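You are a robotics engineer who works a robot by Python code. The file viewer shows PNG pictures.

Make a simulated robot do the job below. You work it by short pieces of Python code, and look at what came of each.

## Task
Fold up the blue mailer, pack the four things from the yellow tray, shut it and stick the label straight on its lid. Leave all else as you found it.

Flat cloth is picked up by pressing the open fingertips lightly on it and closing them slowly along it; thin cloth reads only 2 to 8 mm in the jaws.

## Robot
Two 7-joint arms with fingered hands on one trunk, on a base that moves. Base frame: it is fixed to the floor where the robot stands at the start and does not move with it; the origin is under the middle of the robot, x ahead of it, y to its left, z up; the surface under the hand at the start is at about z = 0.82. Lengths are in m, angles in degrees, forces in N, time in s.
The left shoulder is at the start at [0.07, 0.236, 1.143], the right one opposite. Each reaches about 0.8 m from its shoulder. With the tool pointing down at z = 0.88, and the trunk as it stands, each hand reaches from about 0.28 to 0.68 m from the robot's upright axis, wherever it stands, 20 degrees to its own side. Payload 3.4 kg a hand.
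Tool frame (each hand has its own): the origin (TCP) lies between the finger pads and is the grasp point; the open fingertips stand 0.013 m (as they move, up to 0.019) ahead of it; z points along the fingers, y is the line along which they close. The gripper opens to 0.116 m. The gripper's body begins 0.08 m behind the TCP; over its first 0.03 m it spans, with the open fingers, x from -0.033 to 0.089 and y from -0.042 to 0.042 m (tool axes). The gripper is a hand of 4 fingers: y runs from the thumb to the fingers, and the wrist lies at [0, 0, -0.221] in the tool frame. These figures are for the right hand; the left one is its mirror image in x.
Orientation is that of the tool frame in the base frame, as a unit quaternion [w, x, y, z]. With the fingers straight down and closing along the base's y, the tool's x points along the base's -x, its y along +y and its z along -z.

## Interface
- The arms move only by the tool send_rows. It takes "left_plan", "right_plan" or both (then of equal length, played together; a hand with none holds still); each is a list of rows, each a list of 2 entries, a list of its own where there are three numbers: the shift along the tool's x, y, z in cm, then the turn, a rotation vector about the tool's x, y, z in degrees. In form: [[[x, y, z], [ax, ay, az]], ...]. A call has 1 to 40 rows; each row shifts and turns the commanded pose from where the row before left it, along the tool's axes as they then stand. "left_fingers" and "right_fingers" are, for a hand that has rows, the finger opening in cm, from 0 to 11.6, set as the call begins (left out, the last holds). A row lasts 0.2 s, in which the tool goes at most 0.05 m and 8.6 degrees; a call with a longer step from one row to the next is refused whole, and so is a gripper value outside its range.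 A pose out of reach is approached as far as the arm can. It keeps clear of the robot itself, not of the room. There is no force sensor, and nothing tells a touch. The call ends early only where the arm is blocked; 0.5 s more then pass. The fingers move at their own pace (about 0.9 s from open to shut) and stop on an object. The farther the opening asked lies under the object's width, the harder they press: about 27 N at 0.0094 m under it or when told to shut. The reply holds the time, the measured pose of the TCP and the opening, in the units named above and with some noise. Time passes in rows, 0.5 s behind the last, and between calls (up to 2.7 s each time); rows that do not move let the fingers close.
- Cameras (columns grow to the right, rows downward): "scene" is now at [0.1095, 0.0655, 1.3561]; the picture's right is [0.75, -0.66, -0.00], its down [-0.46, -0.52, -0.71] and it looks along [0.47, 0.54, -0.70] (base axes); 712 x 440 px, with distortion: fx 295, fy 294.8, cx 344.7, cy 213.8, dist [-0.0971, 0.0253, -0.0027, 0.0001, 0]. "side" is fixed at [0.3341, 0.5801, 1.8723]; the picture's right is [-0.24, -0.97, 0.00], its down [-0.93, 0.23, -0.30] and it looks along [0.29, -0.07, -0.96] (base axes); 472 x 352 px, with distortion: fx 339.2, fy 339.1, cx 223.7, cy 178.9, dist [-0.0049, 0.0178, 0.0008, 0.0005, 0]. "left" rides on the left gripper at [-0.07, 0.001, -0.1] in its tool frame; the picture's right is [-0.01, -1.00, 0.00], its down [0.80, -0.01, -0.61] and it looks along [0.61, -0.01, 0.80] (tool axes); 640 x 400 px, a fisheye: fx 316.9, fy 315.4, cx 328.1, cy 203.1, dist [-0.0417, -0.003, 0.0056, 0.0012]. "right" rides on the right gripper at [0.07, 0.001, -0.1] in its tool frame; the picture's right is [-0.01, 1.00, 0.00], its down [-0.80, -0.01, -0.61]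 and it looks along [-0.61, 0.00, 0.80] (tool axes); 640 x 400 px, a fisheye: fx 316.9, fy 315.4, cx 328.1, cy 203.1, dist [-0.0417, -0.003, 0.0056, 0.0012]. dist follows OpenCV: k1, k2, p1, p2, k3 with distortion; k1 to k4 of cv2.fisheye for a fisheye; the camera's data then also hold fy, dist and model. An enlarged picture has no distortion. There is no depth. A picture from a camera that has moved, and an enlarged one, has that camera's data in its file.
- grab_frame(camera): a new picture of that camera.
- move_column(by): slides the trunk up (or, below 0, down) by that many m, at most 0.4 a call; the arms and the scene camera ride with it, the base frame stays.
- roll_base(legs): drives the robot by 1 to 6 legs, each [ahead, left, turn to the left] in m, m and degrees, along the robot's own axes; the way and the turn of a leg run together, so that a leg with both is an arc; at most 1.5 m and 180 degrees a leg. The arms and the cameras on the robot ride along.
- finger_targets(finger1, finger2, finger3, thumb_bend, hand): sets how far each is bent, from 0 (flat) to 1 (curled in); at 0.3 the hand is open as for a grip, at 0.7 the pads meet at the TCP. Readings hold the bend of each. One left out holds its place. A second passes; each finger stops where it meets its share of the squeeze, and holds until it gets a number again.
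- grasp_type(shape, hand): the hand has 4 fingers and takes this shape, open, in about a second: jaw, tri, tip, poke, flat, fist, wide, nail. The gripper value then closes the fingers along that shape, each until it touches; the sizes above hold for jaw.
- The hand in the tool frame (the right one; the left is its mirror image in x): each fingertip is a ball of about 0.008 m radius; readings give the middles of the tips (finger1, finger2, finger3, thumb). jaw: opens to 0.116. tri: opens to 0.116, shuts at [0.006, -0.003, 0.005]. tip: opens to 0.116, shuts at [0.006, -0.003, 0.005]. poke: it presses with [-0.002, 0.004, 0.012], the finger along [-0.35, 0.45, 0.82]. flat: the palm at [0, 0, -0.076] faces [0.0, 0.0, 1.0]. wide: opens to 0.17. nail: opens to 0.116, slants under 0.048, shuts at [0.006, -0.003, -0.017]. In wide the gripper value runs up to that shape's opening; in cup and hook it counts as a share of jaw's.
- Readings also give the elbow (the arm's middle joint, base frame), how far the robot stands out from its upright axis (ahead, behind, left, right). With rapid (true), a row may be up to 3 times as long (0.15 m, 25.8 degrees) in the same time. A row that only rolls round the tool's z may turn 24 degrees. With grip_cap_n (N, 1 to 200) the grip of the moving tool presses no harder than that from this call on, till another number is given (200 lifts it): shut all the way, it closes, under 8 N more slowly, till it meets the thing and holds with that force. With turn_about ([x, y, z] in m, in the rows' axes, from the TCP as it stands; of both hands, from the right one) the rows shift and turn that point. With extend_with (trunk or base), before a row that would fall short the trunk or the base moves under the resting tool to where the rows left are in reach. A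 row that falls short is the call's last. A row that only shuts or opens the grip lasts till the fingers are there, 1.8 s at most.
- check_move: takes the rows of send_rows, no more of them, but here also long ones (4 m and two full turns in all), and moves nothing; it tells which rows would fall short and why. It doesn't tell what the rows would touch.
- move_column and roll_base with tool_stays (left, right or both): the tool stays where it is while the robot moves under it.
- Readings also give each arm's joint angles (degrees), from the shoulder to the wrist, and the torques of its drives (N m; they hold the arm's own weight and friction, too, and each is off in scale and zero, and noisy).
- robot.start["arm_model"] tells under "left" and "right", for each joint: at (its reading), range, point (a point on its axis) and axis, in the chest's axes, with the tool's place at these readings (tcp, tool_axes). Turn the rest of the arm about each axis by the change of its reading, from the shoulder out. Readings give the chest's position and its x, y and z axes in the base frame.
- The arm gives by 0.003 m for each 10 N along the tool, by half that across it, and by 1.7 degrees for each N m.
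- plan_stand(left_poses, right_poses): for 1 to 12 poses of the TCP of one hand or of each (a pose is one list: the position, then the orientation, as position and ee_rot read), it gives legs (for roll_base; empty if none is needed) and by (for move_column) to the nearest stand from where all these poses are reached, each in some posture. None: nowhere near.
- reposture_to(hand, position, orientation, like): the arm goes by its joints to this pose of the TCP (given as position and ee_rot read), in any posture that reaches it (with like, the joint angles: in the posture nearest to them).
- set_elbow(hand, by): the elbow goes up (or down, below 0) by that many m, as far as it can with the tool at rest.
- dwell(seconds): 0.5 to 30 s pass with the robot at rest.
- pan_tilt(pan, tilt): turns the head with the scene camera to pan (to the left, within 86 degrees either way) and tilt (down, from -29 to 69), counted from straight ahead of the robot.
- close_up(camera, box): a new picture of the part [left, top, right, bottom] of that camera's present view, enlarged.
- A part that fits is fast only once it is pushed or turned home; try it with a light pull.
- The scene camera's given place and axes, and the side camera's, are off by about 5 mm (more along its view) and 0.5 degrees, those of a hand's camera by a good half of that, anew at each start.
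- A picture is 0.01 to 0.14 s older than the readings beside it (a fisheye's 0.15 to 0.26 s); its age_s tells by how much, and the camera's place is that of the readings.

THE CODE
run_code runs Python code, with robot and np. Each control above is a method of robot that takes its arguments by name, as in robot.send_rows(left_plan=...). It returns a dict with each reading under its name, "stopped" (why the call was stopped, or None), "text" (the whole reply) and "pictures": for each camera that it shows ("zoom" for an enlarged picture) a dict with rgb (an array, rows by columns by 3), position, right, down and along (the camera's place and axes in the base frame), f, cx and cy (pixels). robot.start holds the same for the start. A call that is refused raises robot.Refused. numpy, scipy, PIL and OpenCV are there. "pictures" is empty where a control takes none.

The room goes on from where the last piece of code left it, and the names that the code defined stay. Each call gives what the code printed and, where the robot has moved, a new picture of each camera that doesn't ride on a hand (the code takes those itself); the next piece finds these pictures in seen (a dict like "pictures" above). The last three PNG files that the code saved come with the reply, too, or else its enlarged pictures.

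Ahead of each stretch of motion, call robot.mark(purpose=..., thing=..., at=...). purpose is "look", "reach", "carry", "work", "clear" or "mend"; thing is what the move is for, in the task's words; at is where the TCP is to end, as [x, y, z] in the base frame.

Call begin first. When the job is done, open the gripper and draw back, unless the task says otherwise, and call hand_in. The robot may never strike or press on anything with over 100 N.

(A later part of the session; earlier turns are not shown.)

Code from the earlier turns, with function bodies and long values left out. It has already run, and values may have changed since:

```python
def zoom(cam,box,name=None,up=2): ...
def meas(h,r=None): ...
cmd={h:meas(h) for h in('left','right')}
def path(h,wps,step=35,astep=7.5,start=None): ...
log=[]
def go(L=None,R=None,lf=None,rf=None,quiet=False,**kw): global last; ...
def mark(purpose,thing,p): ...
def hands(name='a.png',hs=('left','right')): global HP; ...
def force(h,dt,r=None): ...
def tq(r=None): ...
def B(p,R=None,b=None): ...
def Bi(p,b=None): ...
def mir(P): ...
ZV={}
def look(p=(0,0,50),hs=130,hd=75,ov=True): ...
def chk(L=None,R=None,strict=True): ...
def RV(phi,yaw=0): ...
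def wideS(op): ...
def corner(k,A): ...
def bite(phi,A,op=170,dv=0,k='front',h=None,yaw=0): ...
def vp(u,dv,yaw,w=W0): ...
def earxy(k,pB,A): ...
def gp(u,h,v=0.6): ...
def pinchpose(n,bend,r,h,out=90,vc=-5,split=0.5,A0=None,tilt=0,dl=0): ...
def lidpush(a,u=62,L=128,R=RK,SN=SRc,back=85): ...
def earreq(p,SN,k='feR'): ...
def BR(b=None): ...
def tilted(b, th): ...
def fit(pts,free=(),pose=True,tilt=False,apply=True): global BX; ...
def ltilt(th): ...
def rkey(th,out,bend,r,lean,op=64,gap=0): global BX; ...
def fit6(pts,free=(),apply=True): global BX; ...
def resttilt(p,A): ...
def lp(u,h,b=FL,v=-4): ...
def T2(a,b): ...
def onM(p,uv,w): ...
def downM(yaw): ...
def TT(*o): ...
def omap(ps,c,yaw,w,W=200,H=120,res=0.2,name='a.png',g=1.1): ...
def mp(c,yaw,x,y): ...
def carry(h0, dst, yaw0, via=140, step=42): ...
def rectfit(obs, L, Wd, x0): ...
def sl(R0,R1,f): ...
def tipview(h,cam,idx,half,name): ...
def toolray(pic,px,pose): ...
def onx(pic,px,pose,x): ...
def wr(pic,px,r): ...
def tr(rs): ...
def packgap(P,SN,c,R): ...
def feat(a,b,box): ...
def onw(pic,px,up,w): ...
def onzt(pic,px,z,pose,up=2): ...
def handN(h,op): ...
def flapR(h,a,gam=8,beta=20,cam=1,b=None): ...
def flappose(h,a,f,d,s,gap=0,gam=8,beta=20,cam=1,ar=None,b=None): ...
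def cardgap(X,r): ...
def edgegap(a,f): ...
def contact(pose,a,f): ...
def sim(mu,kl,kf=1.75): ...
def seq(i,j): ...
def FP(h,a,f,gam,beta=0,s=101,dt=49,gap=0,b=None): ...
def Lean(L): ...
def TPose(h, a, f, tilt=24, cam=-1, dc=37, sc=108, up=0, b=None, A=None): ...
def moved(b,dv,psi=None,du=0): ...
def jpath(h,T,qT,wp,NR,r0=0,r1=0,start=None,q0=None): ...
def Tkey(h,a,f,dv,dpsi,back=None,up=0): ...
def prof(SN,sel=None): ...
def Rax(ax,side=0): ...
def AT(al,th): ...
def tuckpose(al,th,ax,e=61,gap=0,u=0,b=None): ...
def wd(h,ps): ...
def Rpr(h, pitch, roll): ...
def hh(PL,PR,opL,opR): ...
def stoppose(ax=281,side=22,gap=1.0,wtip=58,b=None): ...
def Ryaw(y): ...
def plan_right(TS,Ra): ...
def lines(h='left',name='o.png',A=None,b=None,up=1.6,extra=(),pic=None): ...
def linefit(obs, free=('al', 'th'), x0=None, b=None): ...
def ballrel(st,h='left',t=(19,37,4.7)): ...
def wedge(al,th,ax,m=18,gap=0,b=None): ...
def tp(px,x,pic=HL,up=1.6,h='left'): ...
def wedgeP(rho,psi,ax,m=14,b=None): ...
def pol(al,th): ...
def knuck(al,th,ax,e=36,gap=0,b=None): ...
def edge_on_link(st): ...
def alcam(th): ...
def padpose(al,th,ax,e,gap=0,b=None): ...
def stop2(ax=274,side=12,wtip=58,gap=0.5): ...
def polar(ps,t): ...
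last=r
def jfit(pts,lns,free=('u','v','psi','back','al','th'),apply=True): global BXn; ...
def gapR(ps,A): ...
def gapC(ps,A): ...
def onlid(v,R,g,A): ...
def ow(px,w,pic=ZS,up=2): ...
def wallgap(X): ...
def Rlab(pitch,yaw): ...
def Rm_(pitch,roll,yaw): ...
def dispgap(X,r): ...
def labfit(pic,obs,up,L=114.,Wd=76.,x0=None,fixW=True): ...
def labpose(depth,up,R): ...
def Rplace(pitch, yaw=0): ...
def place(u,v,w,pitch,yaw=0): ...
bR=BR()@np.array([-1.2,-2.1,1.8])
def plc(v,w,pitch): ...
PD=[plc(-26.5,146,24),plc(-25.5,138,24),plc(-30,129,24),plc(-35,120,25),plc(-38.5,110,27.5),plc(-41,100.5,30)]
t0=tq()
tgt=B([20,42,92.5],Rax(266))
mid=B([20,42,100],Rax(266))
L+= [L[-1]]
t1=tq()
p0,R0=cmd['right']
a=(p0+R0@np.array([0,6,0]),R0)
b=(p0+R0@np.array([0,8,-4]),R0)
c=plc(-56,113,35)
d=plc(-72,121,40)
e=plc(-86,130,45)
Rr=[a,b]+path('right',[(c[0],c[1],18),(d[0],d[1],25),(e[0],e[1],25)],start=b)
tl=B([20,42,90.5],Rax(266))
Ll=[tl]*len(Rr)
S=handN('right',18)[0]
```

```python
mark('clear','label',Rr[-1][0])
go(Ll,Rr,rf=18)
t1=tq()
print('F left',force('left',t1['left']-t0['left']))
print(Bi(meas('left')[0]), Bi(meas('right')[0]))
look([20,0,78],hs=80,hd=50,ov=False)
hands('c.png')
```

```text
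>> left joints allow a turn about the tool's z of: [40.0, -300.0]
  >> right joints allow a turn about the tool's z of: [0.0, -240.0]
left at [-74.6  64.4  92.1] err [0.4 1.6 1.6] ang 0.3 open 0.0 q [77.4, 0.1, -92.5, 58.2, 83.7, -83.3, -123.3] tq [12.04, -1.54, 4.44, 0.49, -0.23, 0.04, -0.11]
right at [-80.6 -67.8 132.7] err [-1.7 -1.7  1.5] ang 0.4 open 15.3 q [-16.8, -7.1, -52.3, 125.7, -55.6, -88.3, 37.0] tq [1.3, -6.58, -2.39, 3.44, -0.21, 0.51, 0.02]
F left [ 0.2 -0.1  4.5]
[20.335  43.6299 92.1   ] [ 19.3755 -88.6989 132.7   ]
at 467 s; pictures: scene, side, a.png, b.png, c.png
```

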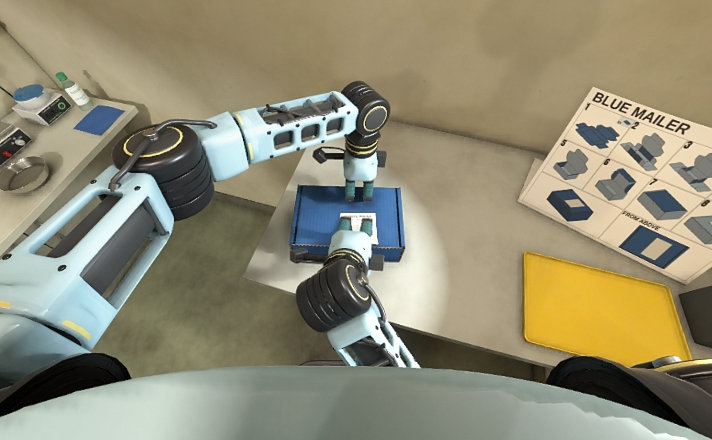

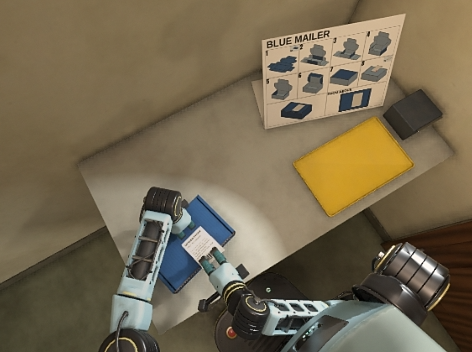

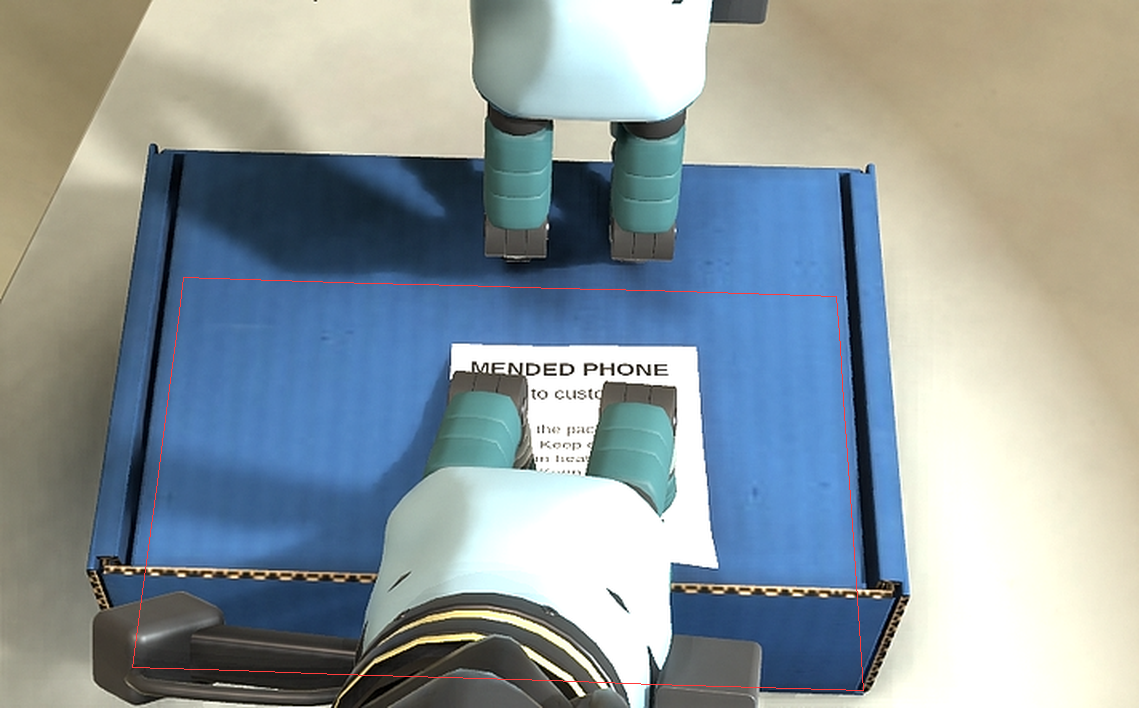

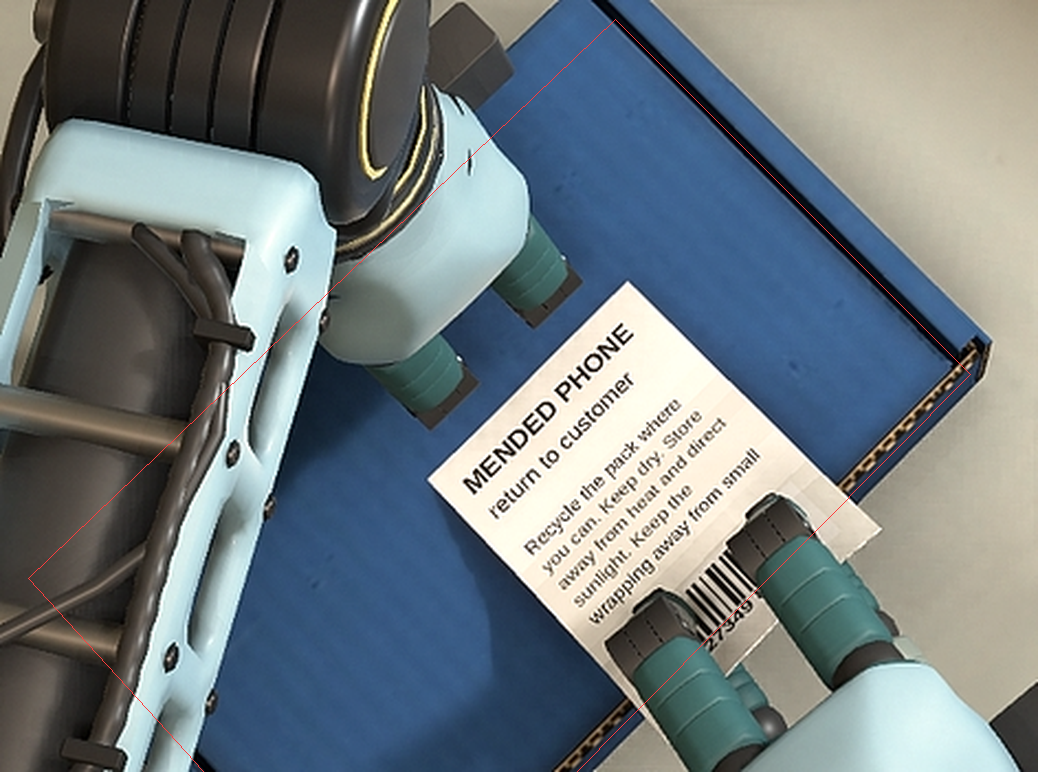

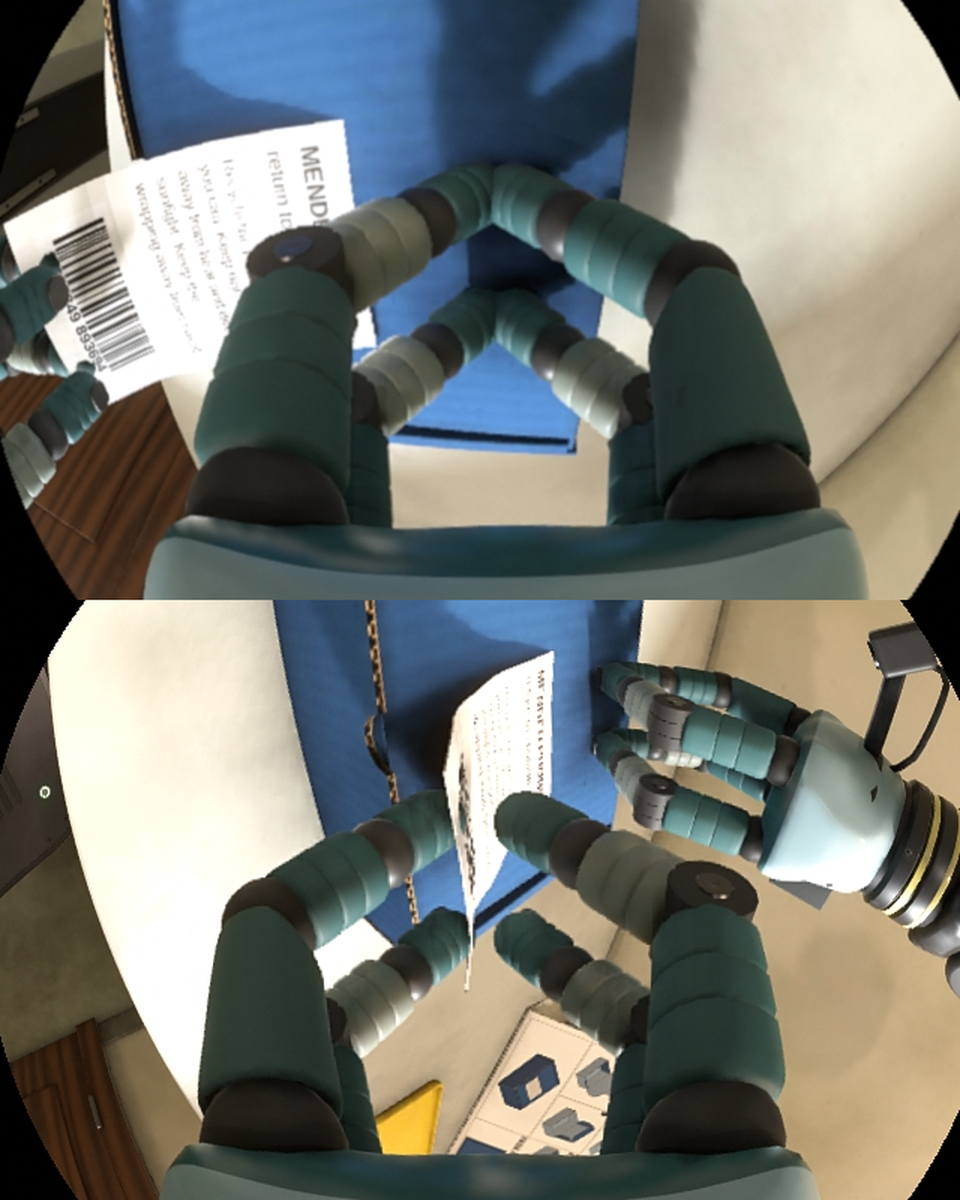

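```python
print(last['text'])
g=robot.grab_frame(camera='right')
print(g['text'])
print([k for k in g.keys()])
print(log[-2]['right_fingertips'], log[-2].get('right_finger_bends'))
zoom('right',[220,20,440,290],'a.png',1.5)
zoom('left',[0,60,270,290],'b.png',1.5)
```

```text
time_s: 466.8
left_position: [0.5232, 0.6619, 0.9096]
left_ee_rot: [0.029, 0.869, -0.493, -0.015]
left_opening: 0.0
left_shape: jaw
left_bend: [0.71, 0.71, 0.72, 0.7]
left_fingertips: [[-0.0187, 0.005, 0.0049], [0.0196, 0.0044, 0.0033], [0.0186, -0.0036, 0.0039], [-0.0193, -0.0026, 0.0039]]
left_joint angles: [77.4, 0.1, -92.5, 58.2, 83.7, -83.3, -123.3]
left_joint torques: [12.04, -1.54, 4.44, 0.49, -0.23, 0.04, -0.11]
left_elbow: [0.2539, 0.7751, 1.1824]
right_position: [0.4092, 0.5947, 0.9502]
right_ee_rot: [0.247, 0.481, 0.786, 0.301]
right_opening: 0.0153
right_shape: wide
right_bend: [0.69, 0.68, 0.66, 0.64]
right_fingertips: [[0.0185, 0.0101, 0.0023], [-0.0188, 0.0113, 0.0032], [-0.019, -0.0136, 0.0036], [0.0192, -0.0156, 0.0044]]
right_joint angles: [-16.8, -7.1, -52.3, 125.7, -55.6, -88.3, 37.0]
right_joint torques: [1.3, -6.58, -2.39, 3.44, -0.21, 0.51, 0.02]
right_elbow: [0.1897, 0.2719, 0.9798]
left joints allow a turn about the tool's z of: [40.0, -300.0]
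right joints allow a turn about the tool's z of: [0.0, -240.0]
trunk travel left (down, up): [-0.75, 0.19]
robot x, y, heading: [0.0816, 0.4186, 32.8]
stands out: [0.568, 0.263, 0.289, 0.295]
chest position: [0.0834, 0.4191, 1.2447]
chest axes: [[0.8417, 0.5399, -0.0014], [-0.5399, 0.8417, -0.0001], [0.0012, 0.0008, 1.0]]
head pan, tilt: [0.1, 57.9]
taken
['stopped', 'text', 'taken', 'pictures']
[[0.0188, 0.0053, 0.0031], [-0.0188, 0.0054, 0.0023], [-0.019, -0.005, 0.0029], [0.0209, -0.0039, 0.0041]] None
Traceback (most recent call last):
  File "code296", line 6, in <module>
    zoom('right',[220,20,440,290],'a.png',1.5)
    ~~~~^^^^^^^^^^^^^^^^^^^^^^^^^^^^^^^^^^^^^^
  File "code2", line 5, in zoom
    if up!=1: im=im.resize((im.width*up,im.height*up),Image.LANCZOS)
                 ~~~~~~~~~^^^^^^^^^^^^^^^^^^^^^^^^^^^^^^^^^^^^^^^^^^
TypeError: 'float' object cannot be interpreted as an integer
at 467 s; pictures: 1393_zoom.png
```

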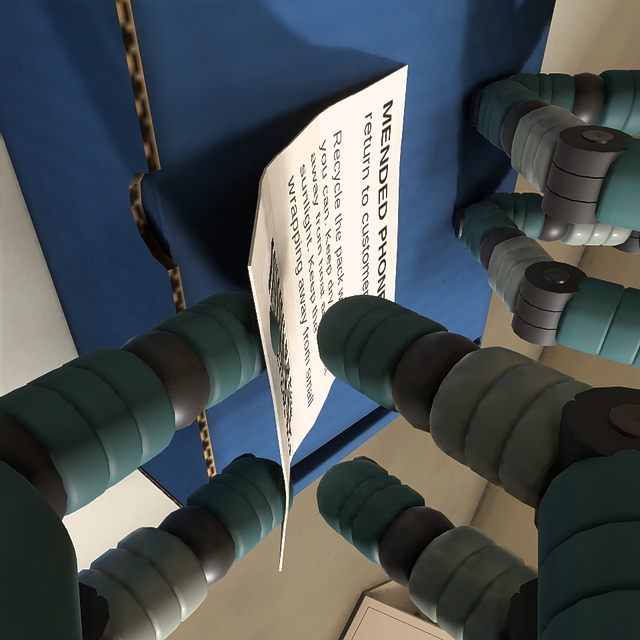

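```python
r=robot.dwell(seconds=1.0); last=r
for k in ('time_s','right_opening','right_bend','right_fingertips','left_position'): print(k,r[k])
print('F left',force('left',tq()['left']-t0['left']))
for i in range(1,len(log)):
    a,b=log[i-1],log[i]
    for h in ('left','right'):
        try:
            if a[h+'_opening']<0.006 and b[h+'_opening']>a[h+'_opening']+0.003:
                print(i,h,b[h+'_shape'],round(b['time_s']-a['time_s'],1),a[h+'_opening'],b[h+'_opening'],b[h+'_bend'], '| next', log[min(i+1,len(log)-1)][h+'_opening'], log[min(i+1,len(log)-1)][h+'_bend'])
        except KeyError: pass
zoom('right',[270,110,370,210],'a.png',1)
zoom('right',[220,20,440,290],'c.png',1)
zoom('left',[0,60,270,290],'b.png',1)
```

```text
time_s 467.8
right_opening 0.0132
right_bend [0.67, 0.66, 0.65, 0.65]
right_fingertips [[0.0184, 0.0129, 0.0043], [-0.0192, 0.0128, 0.0055], [-0.0186, -0.0152, 0.0051], [0.0191, -0.0163, 0.0057]]
left_position [0.5232, 0.6619, 0.9096]
F left [ 0.1 -0.1  4.4]
35 left jaw 3.8 0.0055 0.064 [0.48, 0.48, 0.48, 0.48] | next 0.0638 [0.48, 0.48, 0.48, 0.48]
51 right wide 1.5 0.0033 0.0103 [0.71, 0.7, 0.7, 0.66] | next 0.011 [0.73, 0.71, 0.71, 0.67]
78 right wide 3.0 0.0005 0.0332 [0.58, 0.59, 0.59, 0.59] | next 0.0333 [0.58, 0.59, 0.59, 0.59]
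113 right wide 2.8 0.0 0.0942 [0.37, 0.37, 0.37, 0.38] | next 0.0942 [0.37, 0.37, 0.37, 0.38]
132 right wide 2.7 0.0 0.0906 [0.39, 0.39, 0.39, 0.39] | next 0.0845 [0.4, 0.41, 0.4, 0.41]
155 left jaw 6.9 0.0036 0.0337 [0.58, 0.59, 0.59, 0.59] | next 0.0256 [0.61, 0.61, 0.61, 0.61]
155 right wide 6.9 0.0032 0.0329 [0.59, 0.58, 0.58, 0.59] | next 0.025 [0.61, 0.61, 0.61, 0.61]
162 left jaw 2.5 0.0002 0.0328 [0.59, 0.59, 0.59, 0.59] | next 0.0573 [0.5, 0.5, 0.5, 0.5]
164 right wide 2.5 0.0 0.0367 [0.58, 0.58, 0.58, 0.57] | next 0.1005 [0.36, 0.36, 0.35, 0.35]
186 right wide 5.8 0.0 0.0305 [0.6, 0.6, 0.6, 0.59] | next 0.0305 [0.6, 0.6, 0.6, 0.59]
193 right wide 2.7 0.0 0.0153 [0.69, 0.68, 0.66, 0.64] | next 0.0153 [0.69, 0.68, 0.66, 0.64]
at 468 s; pictures: scene, side, a.png, c.png, b.png
```

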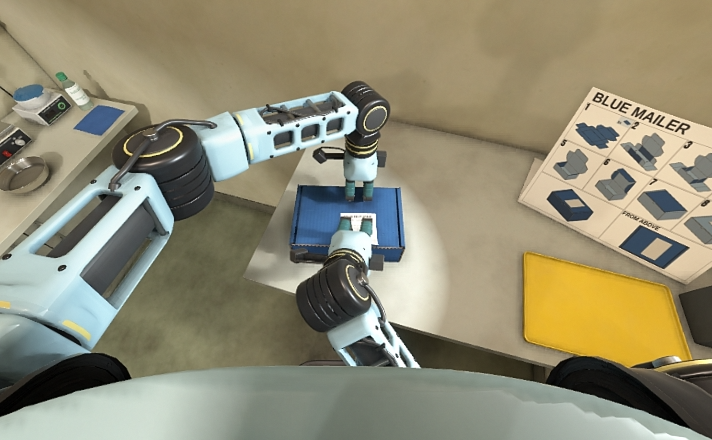

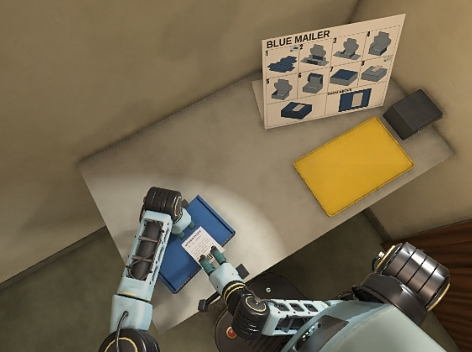

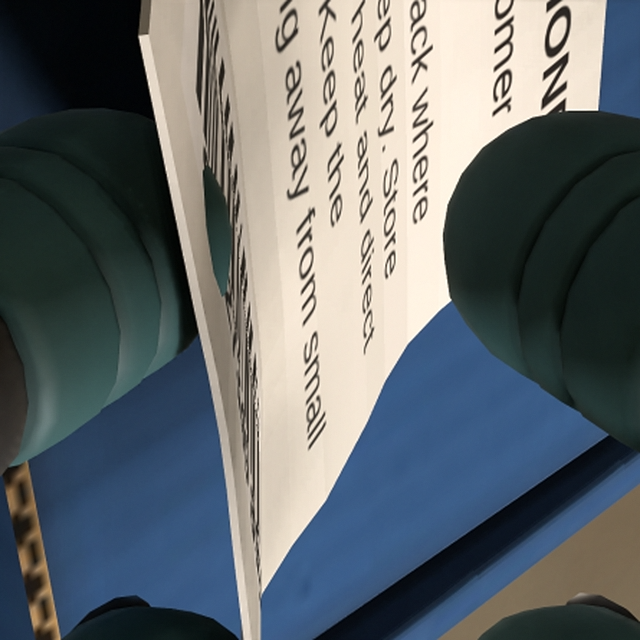

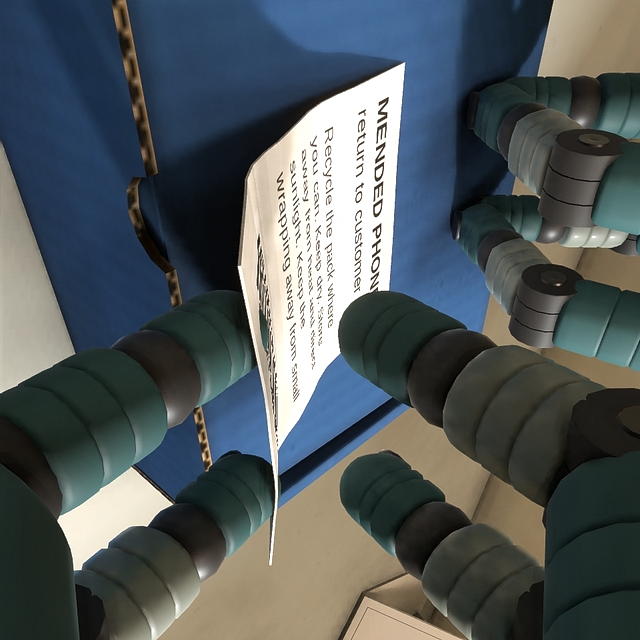

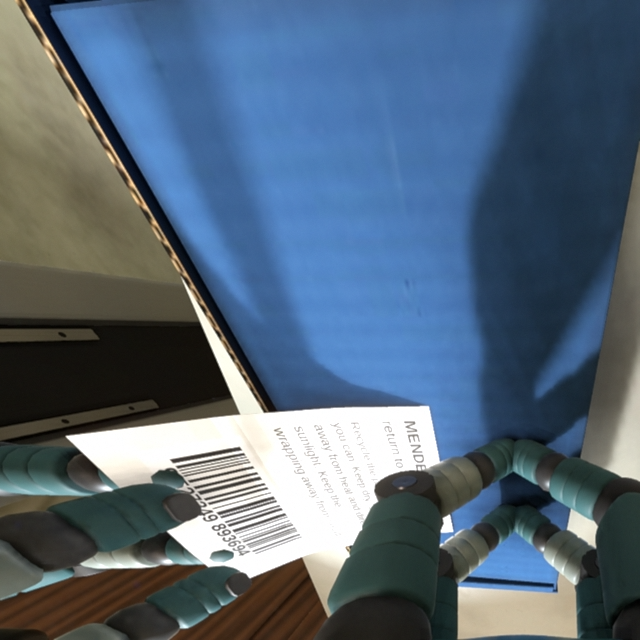

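```python
import linecache
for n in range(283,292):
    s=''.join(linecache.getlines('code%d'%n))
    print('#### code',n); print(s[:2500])
for p,R in PD: print(np.round(Bi(p),1), round(np.degrees(np.arcsin(-R[2,2])),1))
```

```text
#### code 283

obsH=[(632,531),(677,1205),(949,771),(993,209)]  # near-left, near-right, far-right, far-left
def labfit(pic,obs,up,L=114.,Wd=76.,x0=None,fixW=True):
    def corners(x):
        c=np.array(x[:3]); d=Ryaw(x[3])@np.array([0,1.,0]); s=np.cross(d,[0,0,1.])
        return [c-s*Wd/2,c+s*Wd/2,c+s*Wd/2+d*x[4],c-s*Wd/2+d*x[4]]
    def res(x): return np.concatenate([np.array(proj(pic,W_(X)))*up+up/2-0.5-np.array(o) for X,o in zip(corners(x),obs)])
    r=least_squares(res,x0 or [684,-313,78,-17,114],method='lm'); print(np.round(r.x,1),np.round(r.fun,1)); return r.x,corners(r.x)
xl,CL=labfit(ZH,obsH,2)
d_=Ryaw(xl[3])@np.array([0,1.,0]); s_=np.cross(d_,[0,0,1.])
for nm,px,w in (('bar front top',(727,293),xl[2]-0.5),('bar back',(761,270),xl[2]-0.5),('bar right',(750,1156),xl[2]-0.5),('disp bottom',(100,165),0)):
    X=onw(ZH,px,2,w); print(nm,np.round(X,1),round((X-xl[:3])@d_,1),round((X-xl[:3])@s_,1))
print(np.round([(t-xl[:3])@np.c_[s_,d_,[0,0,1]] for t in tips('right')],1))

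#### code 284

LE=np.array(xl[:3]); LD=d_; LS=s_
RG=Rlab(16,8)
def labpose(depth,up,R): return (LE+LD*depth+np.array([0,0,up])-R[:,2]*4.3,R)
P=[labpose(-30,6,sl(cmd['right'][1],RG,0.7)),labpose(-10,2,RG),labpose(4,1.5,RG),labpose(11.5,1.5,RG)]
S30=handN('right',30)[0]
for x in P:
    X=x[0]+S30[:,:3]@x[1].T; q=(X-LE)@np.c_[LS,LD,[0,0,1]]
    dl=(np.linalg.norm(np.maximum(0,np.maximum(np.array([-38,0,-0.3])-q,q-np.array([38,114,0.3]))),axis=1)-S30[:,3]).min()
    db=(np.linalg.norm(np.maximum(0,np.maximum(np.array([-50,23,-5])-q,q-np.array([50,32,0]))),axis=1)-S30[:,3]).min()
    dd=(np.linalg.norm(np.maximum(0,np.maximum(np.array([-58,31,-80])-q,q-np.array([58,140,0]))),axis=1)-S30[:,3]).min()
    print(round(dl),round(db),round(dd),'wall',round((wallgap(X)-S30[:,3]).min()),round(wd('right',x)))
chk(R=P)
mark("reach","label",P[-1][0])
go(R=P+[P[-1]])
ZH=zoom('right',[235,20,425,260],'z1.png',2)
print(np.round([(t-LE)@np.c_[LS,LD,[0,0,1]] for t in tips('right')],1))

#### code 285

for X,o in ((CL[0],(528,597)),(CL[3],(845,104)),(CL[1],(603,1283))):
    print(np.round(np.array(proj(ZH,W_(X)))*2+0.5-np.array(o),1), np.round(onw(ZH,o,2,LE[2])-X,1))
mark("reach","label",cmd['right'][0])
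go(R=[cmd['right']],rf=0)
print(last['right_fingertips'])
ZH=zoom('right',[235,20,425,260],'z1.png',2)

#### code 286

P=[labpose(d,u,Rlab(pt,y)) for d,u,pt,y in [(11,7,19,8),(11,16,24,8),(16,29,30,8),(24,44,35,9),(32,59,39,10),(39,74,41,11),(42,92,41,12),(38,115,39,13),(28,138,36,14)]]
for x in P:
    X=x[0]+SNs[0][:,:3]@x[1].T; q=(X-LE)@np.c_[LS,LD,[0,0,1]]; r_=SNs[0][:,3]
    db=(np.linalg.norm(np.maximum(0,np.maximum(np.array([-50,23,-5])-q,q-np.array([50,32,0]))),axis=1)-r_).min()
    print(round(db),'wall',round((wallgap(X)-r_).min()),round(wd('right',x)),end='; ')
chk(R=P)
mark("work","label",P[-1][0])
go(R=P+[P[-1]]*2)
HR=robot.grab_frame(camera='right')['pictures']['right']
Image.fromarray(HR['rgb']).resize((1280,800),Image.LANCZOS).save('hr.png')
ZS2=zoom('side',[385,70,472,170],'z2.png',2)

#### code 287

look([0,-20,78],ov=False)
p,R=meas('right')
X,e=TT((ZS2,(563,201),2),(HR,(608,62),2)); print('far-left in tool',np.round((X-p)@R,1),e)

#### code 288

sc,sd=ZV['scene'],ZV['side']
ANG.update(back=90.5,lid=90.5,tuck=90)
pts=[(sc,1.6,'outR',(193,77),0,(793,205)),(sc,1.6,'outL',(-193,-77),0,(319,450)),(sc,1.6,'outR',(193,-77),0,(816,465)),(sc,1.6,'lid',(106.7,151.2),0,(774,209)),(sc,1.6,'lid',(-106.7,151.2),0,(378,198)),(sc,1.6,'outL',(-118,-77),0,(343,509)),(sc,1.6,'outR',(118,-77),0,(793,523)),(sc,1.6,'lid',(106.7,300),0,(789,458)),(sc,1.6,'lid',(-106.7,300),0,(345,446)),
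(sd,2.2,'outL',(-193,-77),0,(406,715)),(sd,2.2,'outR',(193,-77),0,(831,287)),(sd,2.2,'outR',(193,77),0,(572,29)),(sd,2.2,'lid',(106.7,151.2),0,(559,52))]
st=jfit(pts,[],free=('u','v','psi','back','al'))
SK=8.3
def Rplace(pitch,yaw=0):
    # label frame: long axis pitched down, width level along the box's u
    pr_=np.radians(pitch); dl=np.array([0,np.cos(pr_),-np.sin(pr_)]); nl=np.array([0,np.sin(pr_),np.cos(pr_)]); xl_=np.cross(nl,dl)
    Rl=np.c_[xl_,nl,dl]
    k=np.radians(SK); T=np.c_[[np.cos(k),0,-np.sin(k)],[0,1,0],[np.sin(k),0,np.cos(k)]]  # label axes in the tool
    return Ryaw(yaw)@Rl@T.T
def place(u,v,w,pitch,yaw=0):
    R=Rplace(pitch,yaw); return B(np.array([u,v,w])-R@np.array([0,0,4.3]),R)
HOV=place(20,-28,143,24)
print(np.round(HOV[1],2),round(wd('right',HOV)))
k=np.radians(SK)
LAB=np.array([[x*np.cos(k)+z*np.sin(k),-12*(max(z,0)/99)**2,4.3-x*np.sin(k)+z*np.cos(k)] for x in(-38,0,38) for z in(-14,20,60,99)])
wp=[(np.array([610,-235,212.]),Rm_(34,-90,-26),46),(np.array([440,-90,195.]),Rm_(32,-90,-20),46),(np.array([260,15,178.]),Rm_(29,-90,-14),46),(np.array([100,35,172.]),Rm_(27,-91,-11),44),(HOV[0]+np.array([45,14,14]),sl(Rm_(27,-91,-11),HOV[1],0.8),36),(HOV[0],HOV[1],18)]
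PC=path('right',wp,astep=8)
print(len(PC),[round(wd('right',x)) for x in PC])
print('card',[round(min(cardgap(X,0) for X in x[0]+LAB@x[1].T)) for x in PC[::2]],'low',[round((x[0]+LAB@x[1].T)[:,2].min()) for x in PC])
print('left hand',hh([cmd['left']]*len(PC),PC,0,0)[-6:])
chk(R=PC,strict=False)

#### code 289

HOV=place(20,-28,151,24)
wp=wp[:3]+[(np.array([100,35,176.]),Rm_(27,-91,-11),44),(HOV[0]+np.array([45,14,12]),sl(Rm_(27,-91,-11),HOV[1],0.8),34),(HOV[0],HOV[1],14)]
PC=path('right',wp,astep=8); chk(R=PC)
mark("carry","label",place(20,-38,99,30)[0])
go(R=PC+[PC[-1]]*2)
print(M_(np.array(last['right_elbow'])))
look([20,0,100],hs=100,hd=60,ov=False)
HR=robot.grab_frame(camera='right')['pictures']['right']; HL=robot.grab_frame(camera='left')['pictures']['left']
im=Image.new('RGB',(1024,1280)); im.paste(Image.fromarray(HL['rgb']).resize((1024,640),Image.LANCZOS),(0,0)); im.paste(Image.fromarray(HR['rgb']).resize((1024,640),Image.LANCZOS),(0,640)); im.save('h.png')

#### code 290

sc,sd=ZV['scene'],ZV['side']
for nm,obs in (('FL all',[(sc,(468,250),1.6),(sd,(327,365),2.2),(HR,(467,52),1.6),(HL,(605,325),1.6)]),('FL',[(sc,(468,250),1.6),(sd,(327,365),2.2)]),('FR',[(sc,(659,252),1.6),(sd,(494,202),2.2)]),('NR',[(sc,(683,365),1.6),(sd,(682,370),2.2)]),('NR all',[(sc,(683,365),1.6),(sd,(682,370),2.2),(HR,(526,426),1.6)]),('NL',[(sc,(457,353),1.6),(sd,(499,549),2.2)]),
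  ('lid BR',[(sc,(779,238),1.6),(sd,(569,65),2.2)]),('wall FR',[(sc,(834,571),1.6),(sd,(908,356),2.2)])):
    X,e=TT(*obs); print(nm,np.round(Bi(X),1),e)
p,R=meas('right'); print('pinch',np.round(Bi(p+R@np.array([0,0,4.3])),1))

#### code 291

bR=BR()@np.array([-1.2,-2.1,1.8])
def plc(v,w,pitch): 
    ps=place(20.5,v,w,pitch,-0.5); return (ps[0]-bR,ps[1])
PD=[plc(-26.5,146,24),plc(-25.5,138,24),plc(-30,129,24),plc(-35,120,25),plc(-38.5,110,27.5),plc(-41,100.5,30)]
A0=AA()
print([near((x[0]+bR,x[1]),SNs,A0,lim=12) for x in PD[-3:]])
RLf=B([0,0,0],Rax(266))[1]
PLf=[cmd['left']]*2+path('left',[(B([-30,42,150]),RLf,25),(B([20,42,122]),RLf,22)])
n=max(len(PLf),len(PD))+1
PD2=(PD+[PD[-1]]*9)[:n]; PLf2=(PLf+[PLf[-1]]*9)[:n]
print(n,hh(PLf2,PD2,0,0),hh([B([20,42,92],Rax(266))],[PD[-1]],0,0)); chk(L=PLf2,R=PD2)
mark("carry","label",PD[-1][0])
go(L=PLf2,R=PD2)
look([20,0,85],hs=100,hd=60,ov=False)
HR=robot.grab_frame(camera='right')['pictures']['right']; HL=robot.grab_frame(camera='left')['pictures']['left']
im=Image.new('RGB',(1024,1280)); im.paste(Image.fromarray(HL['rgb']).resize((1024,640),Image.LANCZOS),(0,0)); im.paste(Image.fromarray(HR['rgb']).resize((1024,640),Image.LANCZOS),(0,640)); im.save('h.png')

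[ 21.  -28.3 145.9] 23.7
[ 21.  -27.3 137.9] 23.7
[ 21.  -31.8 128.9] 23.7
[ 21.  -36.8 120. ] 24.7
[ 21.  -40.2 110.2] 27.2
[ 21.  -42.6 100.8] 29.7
at 468 s; pictures: none, as the robot has not moved
```

```python
mark('mend','label',cmd['right'][0])
go(R=[cmd['right']],rf=0,grip_cap_n=10)
print(last['time_s'],last['right_bend'],last['right_fingertips'])
look([20,-20,90],hs=90,hd=55,ov=False)
ZH=zoom('right',[220,20,440,290],'c.png',2)
```

```text
>> right joints allow a turn about the tool's z of: [0.0, -240.0]
left at [-74.6  64.4  92.1] err [0.4 1.6 1.6] ang 0.3 open 0.0 q [77.4, 0.1, -92.5, 58.2, 83.7, -83.3, -123.3] tq [12.05, -1.41, 4.45, 0.56, -0.18, 0.06, -0.14]
right at [-80.6 -67.8 132.7] err [-1.8 -1.7  1.5] ang 0.4 open 9.5 q [-16.8, -7.1, -52.3, 125.7, -55.6, -88.3, 37.0] tq [0.89, -6.45, -2.37, 3.81, -0.25, 0.46, -0.01]
468.8 [0.73, 0.72, 0.71, 0.67] [[0.0192, 0.0038, 0.0008], [-0.0198, 0.0054, 0.0023], [-0.0192, -0.0067, 0.0019], [0.0188, -0.0082, 0.0023]]
at 469 s; pictures: scene, side, a.png, b.png, c.png
```

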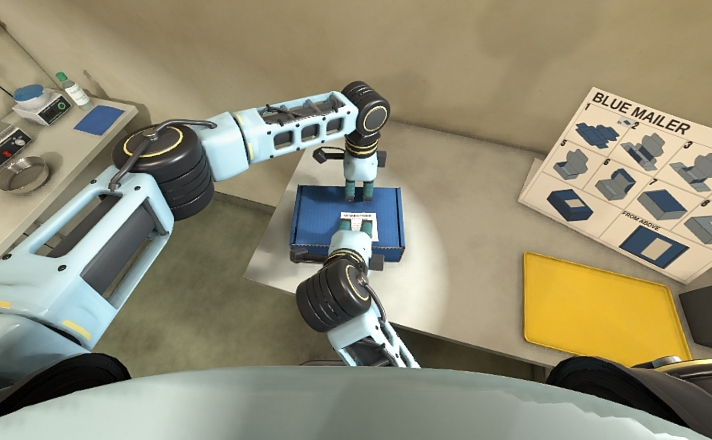

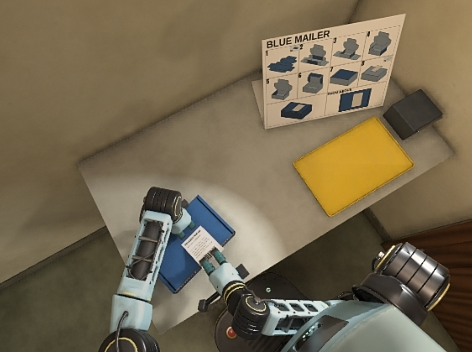

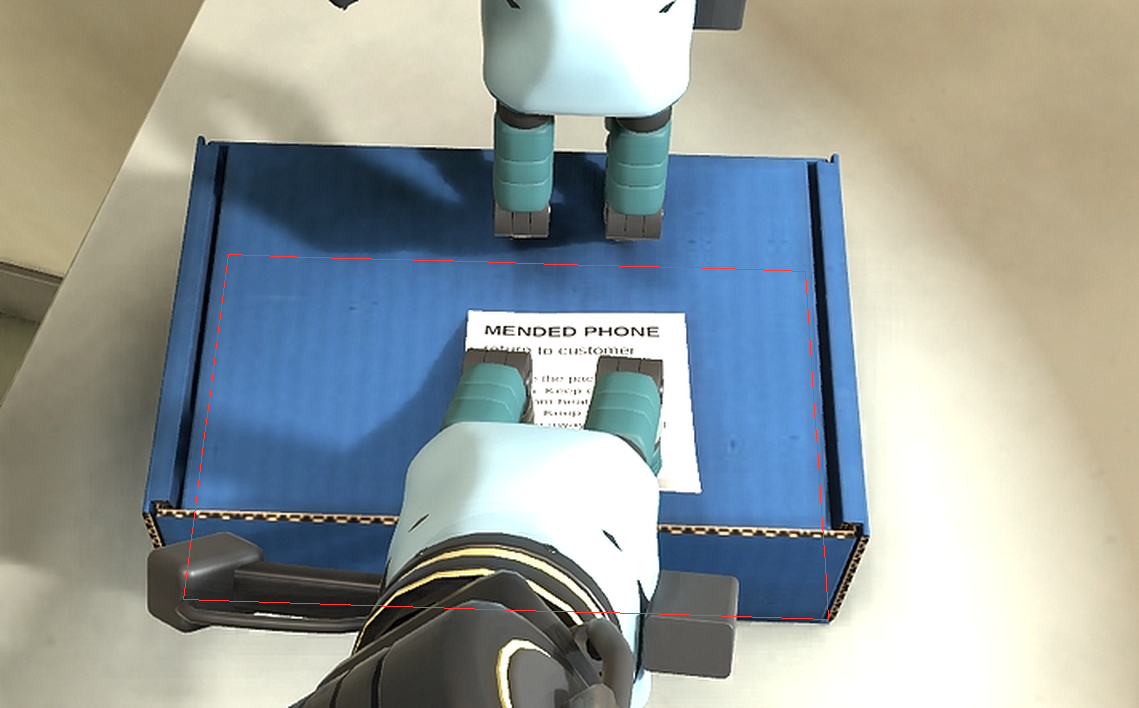

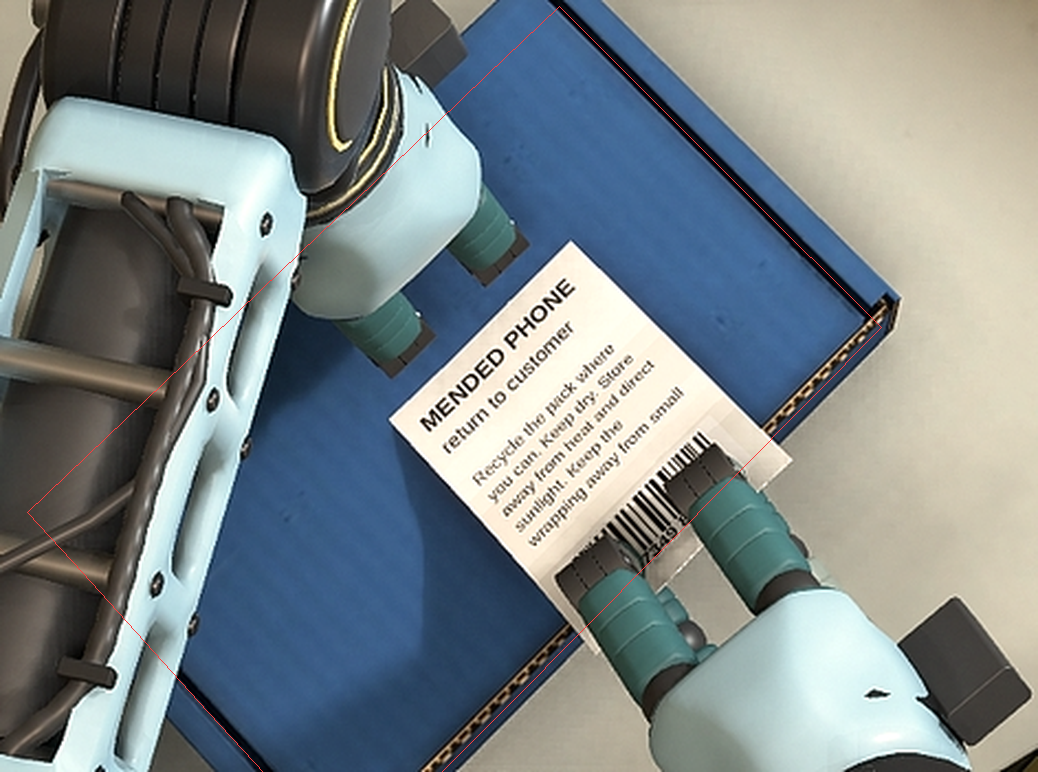

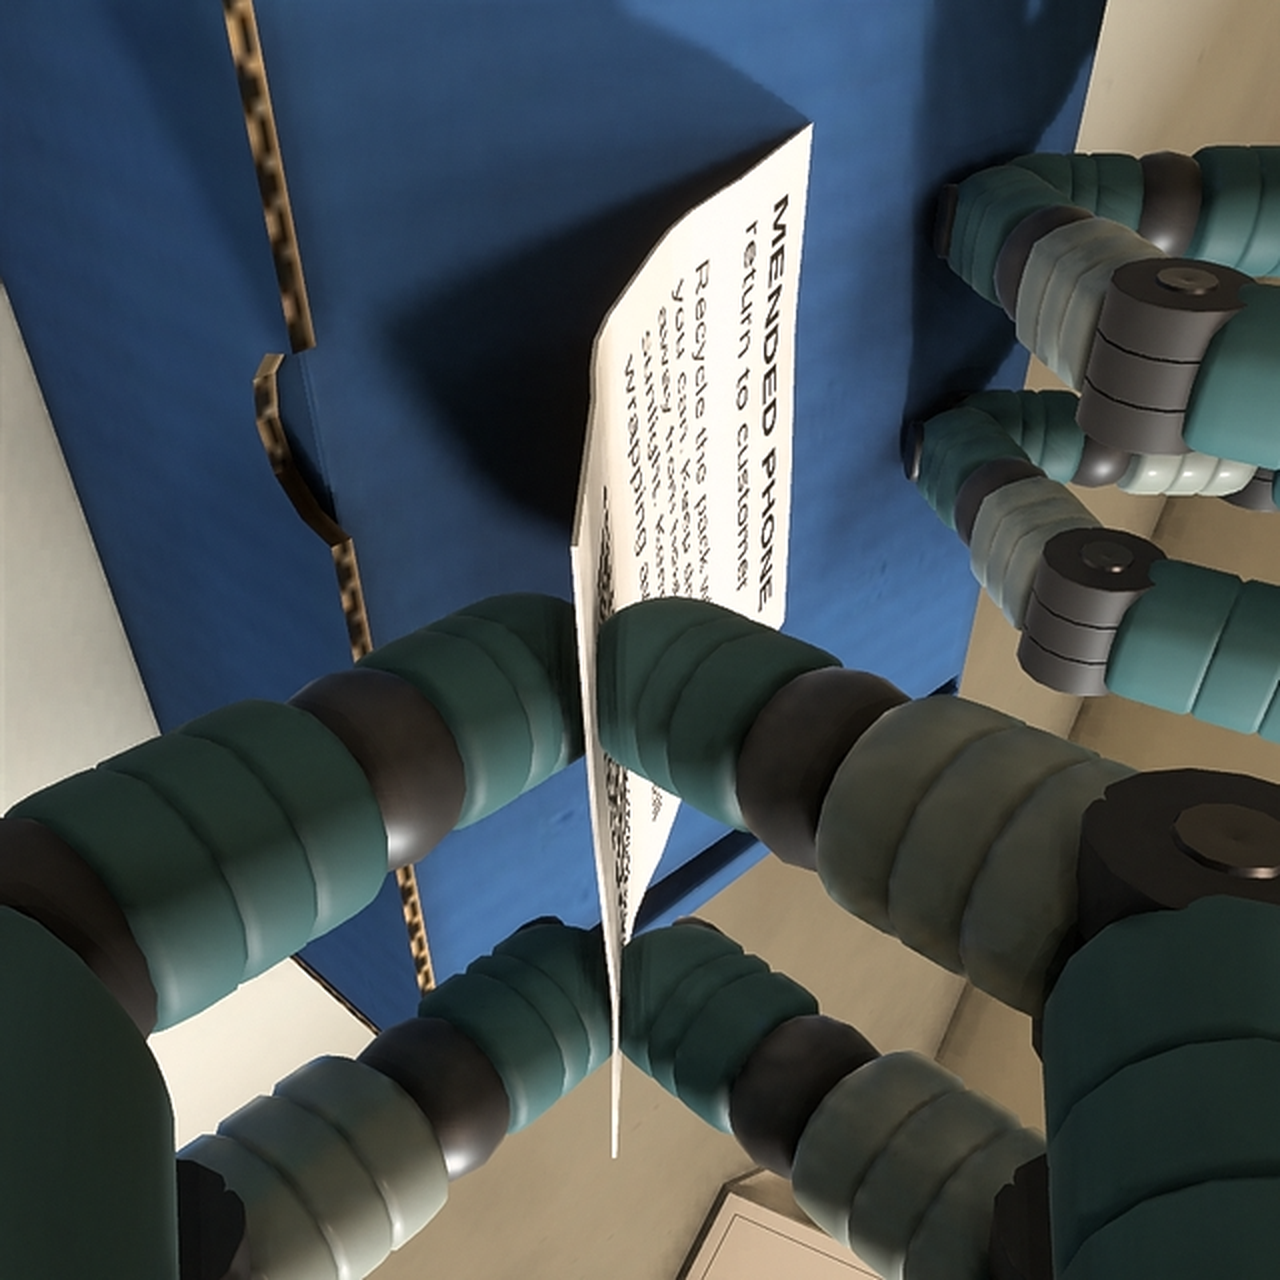

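```python
sc,sd=ZV['scene'],ZV['side']
p,R=meas('right')
C={}
for nm,obs in (('FL',[(sc,(467,311),1.6),(sd,(389,417),2.2)]),('FR',[(sc,(684,314),1.6),(sd,(570,241),2.2)]),('NR',[(sc,(702,492),1.6),(sd,(791,461),2.2)]),
  ('FLh',[(sc,(467,311),1.6),(sd,(389,417),2.2),(ZH,(812,123),2)]),('FRh',[(sc,(684,314),1.6),(sd,(570,241),2.2),(ZH,(785,625),2)]),('NRh',[(sc,(702,492),1.6),(sd,(791,461),2.2),(ZH,(614,1157),2)]),('NLh',[(sd,(597,655),2.2),(ZH,(573,547),2)])):
    X,e=TT(*obs); C[nm]=X; print(nm,np.round(Bi(X),1),np.round((X-p)@R,1),e)
# lid edges vs. label far edge, on the same plane, per camera
def ang(pic,a,b,up,w=78):
    A_,B_=Bi(onw(pic,a,up,w)),Bi(onw(pic,b,up,w)); d=B_-A_; return np.round(A_[:2],1),np.round(B_[:2],1),round(np.degrees(np.arctan2(d[1],d[0])),2)
print('label far',ang(sc,(467,311),(684,314),1.6),ang(sd,(389,417),(570,241),2.2))
print('lid back',ang(sc,(228,144),(810,160),1.6),'lid front',ang(sc,(186,511),(832,529),1.6))
```

```text
FL [-15.4   3.5  79.3] [49.5 26.7 96.8] [1. 1.]
FR [60.   3.  82.1] [-25.4  28.8 105.6] [0.3 0.3]
NR [ 57.7 -94.7 139. ] [-39.3   0.4  -3. ] [0.1 0.1]
FLh [-15.2   3.6  78.5] [49.4 26.2 97.5] [1.2 0.7 0.6]
FRh [60.4  2.4 82.4] [-25.9  28.6 105. ] [0.8 0.5 1.1]
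NRh [ 57.8 -95.3 139.2] [-39.5   0.1  -3.6] [0.5 0.7 1.1]
NLh [-16.9 -94.5 135.8] [ 34.8  -2.1 -11.5] [0.7 0.7]
label far (array([-16.4,   4.2]), array([60.1,  5.6]), np.float64(1.01)) (array([-14.5,   3.7]), array([60.6,  3.7]), np.float64(-0.06))
lid back (array([-108.7,   74.9]), array([108.5,  74.9]), np.float64(-0.01)) lid front (array([-106.1,  -76.9]), array([106.9, -76.2]), np.float64(0.18))
at 469 s; pictures: none, as the robot has not moved
```

```python
PD=[plc(*x) for x in [(-80,141,43),(-70,153,39),(-56,158,33),(-41,155,28),(-29,148,25),(-26.5,138,24),(-30.5,129,24),(-35,120,26),(-37.5,113,29.5),(-39,108,32.5)]]
RL=Rax(266)
PLf=[B([20,v,w],RL) for v,w in [(42,102),(43,120),(44,136),(44,143),(44,143),(43,139),(42,131),(41,122),(40,113),(39,106)]]
print(hh(PLf,PD,0,0), 'press, open', hh([B([20,39,89],RL)],[PD[-1]],0,20))
S=handN('right',20)[0]; p,R=PD[-1]; p=p+bR
X=np.array([Bi(x) for x in p+S[:,:3]@R.T]); q=np.maximum(np.abs(X-np.array([0,0,39]))-np.array([125,78,39]),0)
print('open right to box',round((np.linalg.norm(q,axis=1)-S[:,3]).min(),1))
chk(PLf,PD)
mark('mend','label',PD[-1][0])
go(PLf,PD)
print(last['right_bend'],last['right_fingertips'])
look([20,0,85],hs=90,hd=55,ov=False)
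hands('c.png')
```

```text
[56, 47, 36, 27, 19, 19, 22, 25, 24, 23] press, open [7]
open right to box 3.0
10 rows: every row is in reach
  >> left joints allow a turn about the tool's z of: [50.0, -290.0]
  >> right joints allow a turn about the tool's z of: [40.0, -330.0]
left at [-75.4  60.4 107. ] err [-0.3  0.6  1. ] ang 0.2 open 0.0 q [79.0, 1.5, -92.4, 61.2, 84.9, -84.3, -121.8] tq [14.1, -1.02, 5.93, 1.1, -0.04, 0.05, -0.1]
right at [-78.3 -21.8 108.9] err [-1.2 -2.1  0.4] ang 0.6 open 8.9 q [-12.4, -0.8, -50.5, 116.7, -58.7, -75.1, 51.1] tq [2.14, -6.12, -1.56, 3.96, -0.4, 0.47, 0.06]
[0.73, 0.73, 0.71, 0.67] [[0.0189, 0.0024, 0.0011], [-0.019, 0.0036, 0.0014], [-0.0192, -0.0079, 0.0024], [0.0189, -0.0078, 0.0034]]
at 471 s; pictures: scene, side, a.png, b.png, c.png
```

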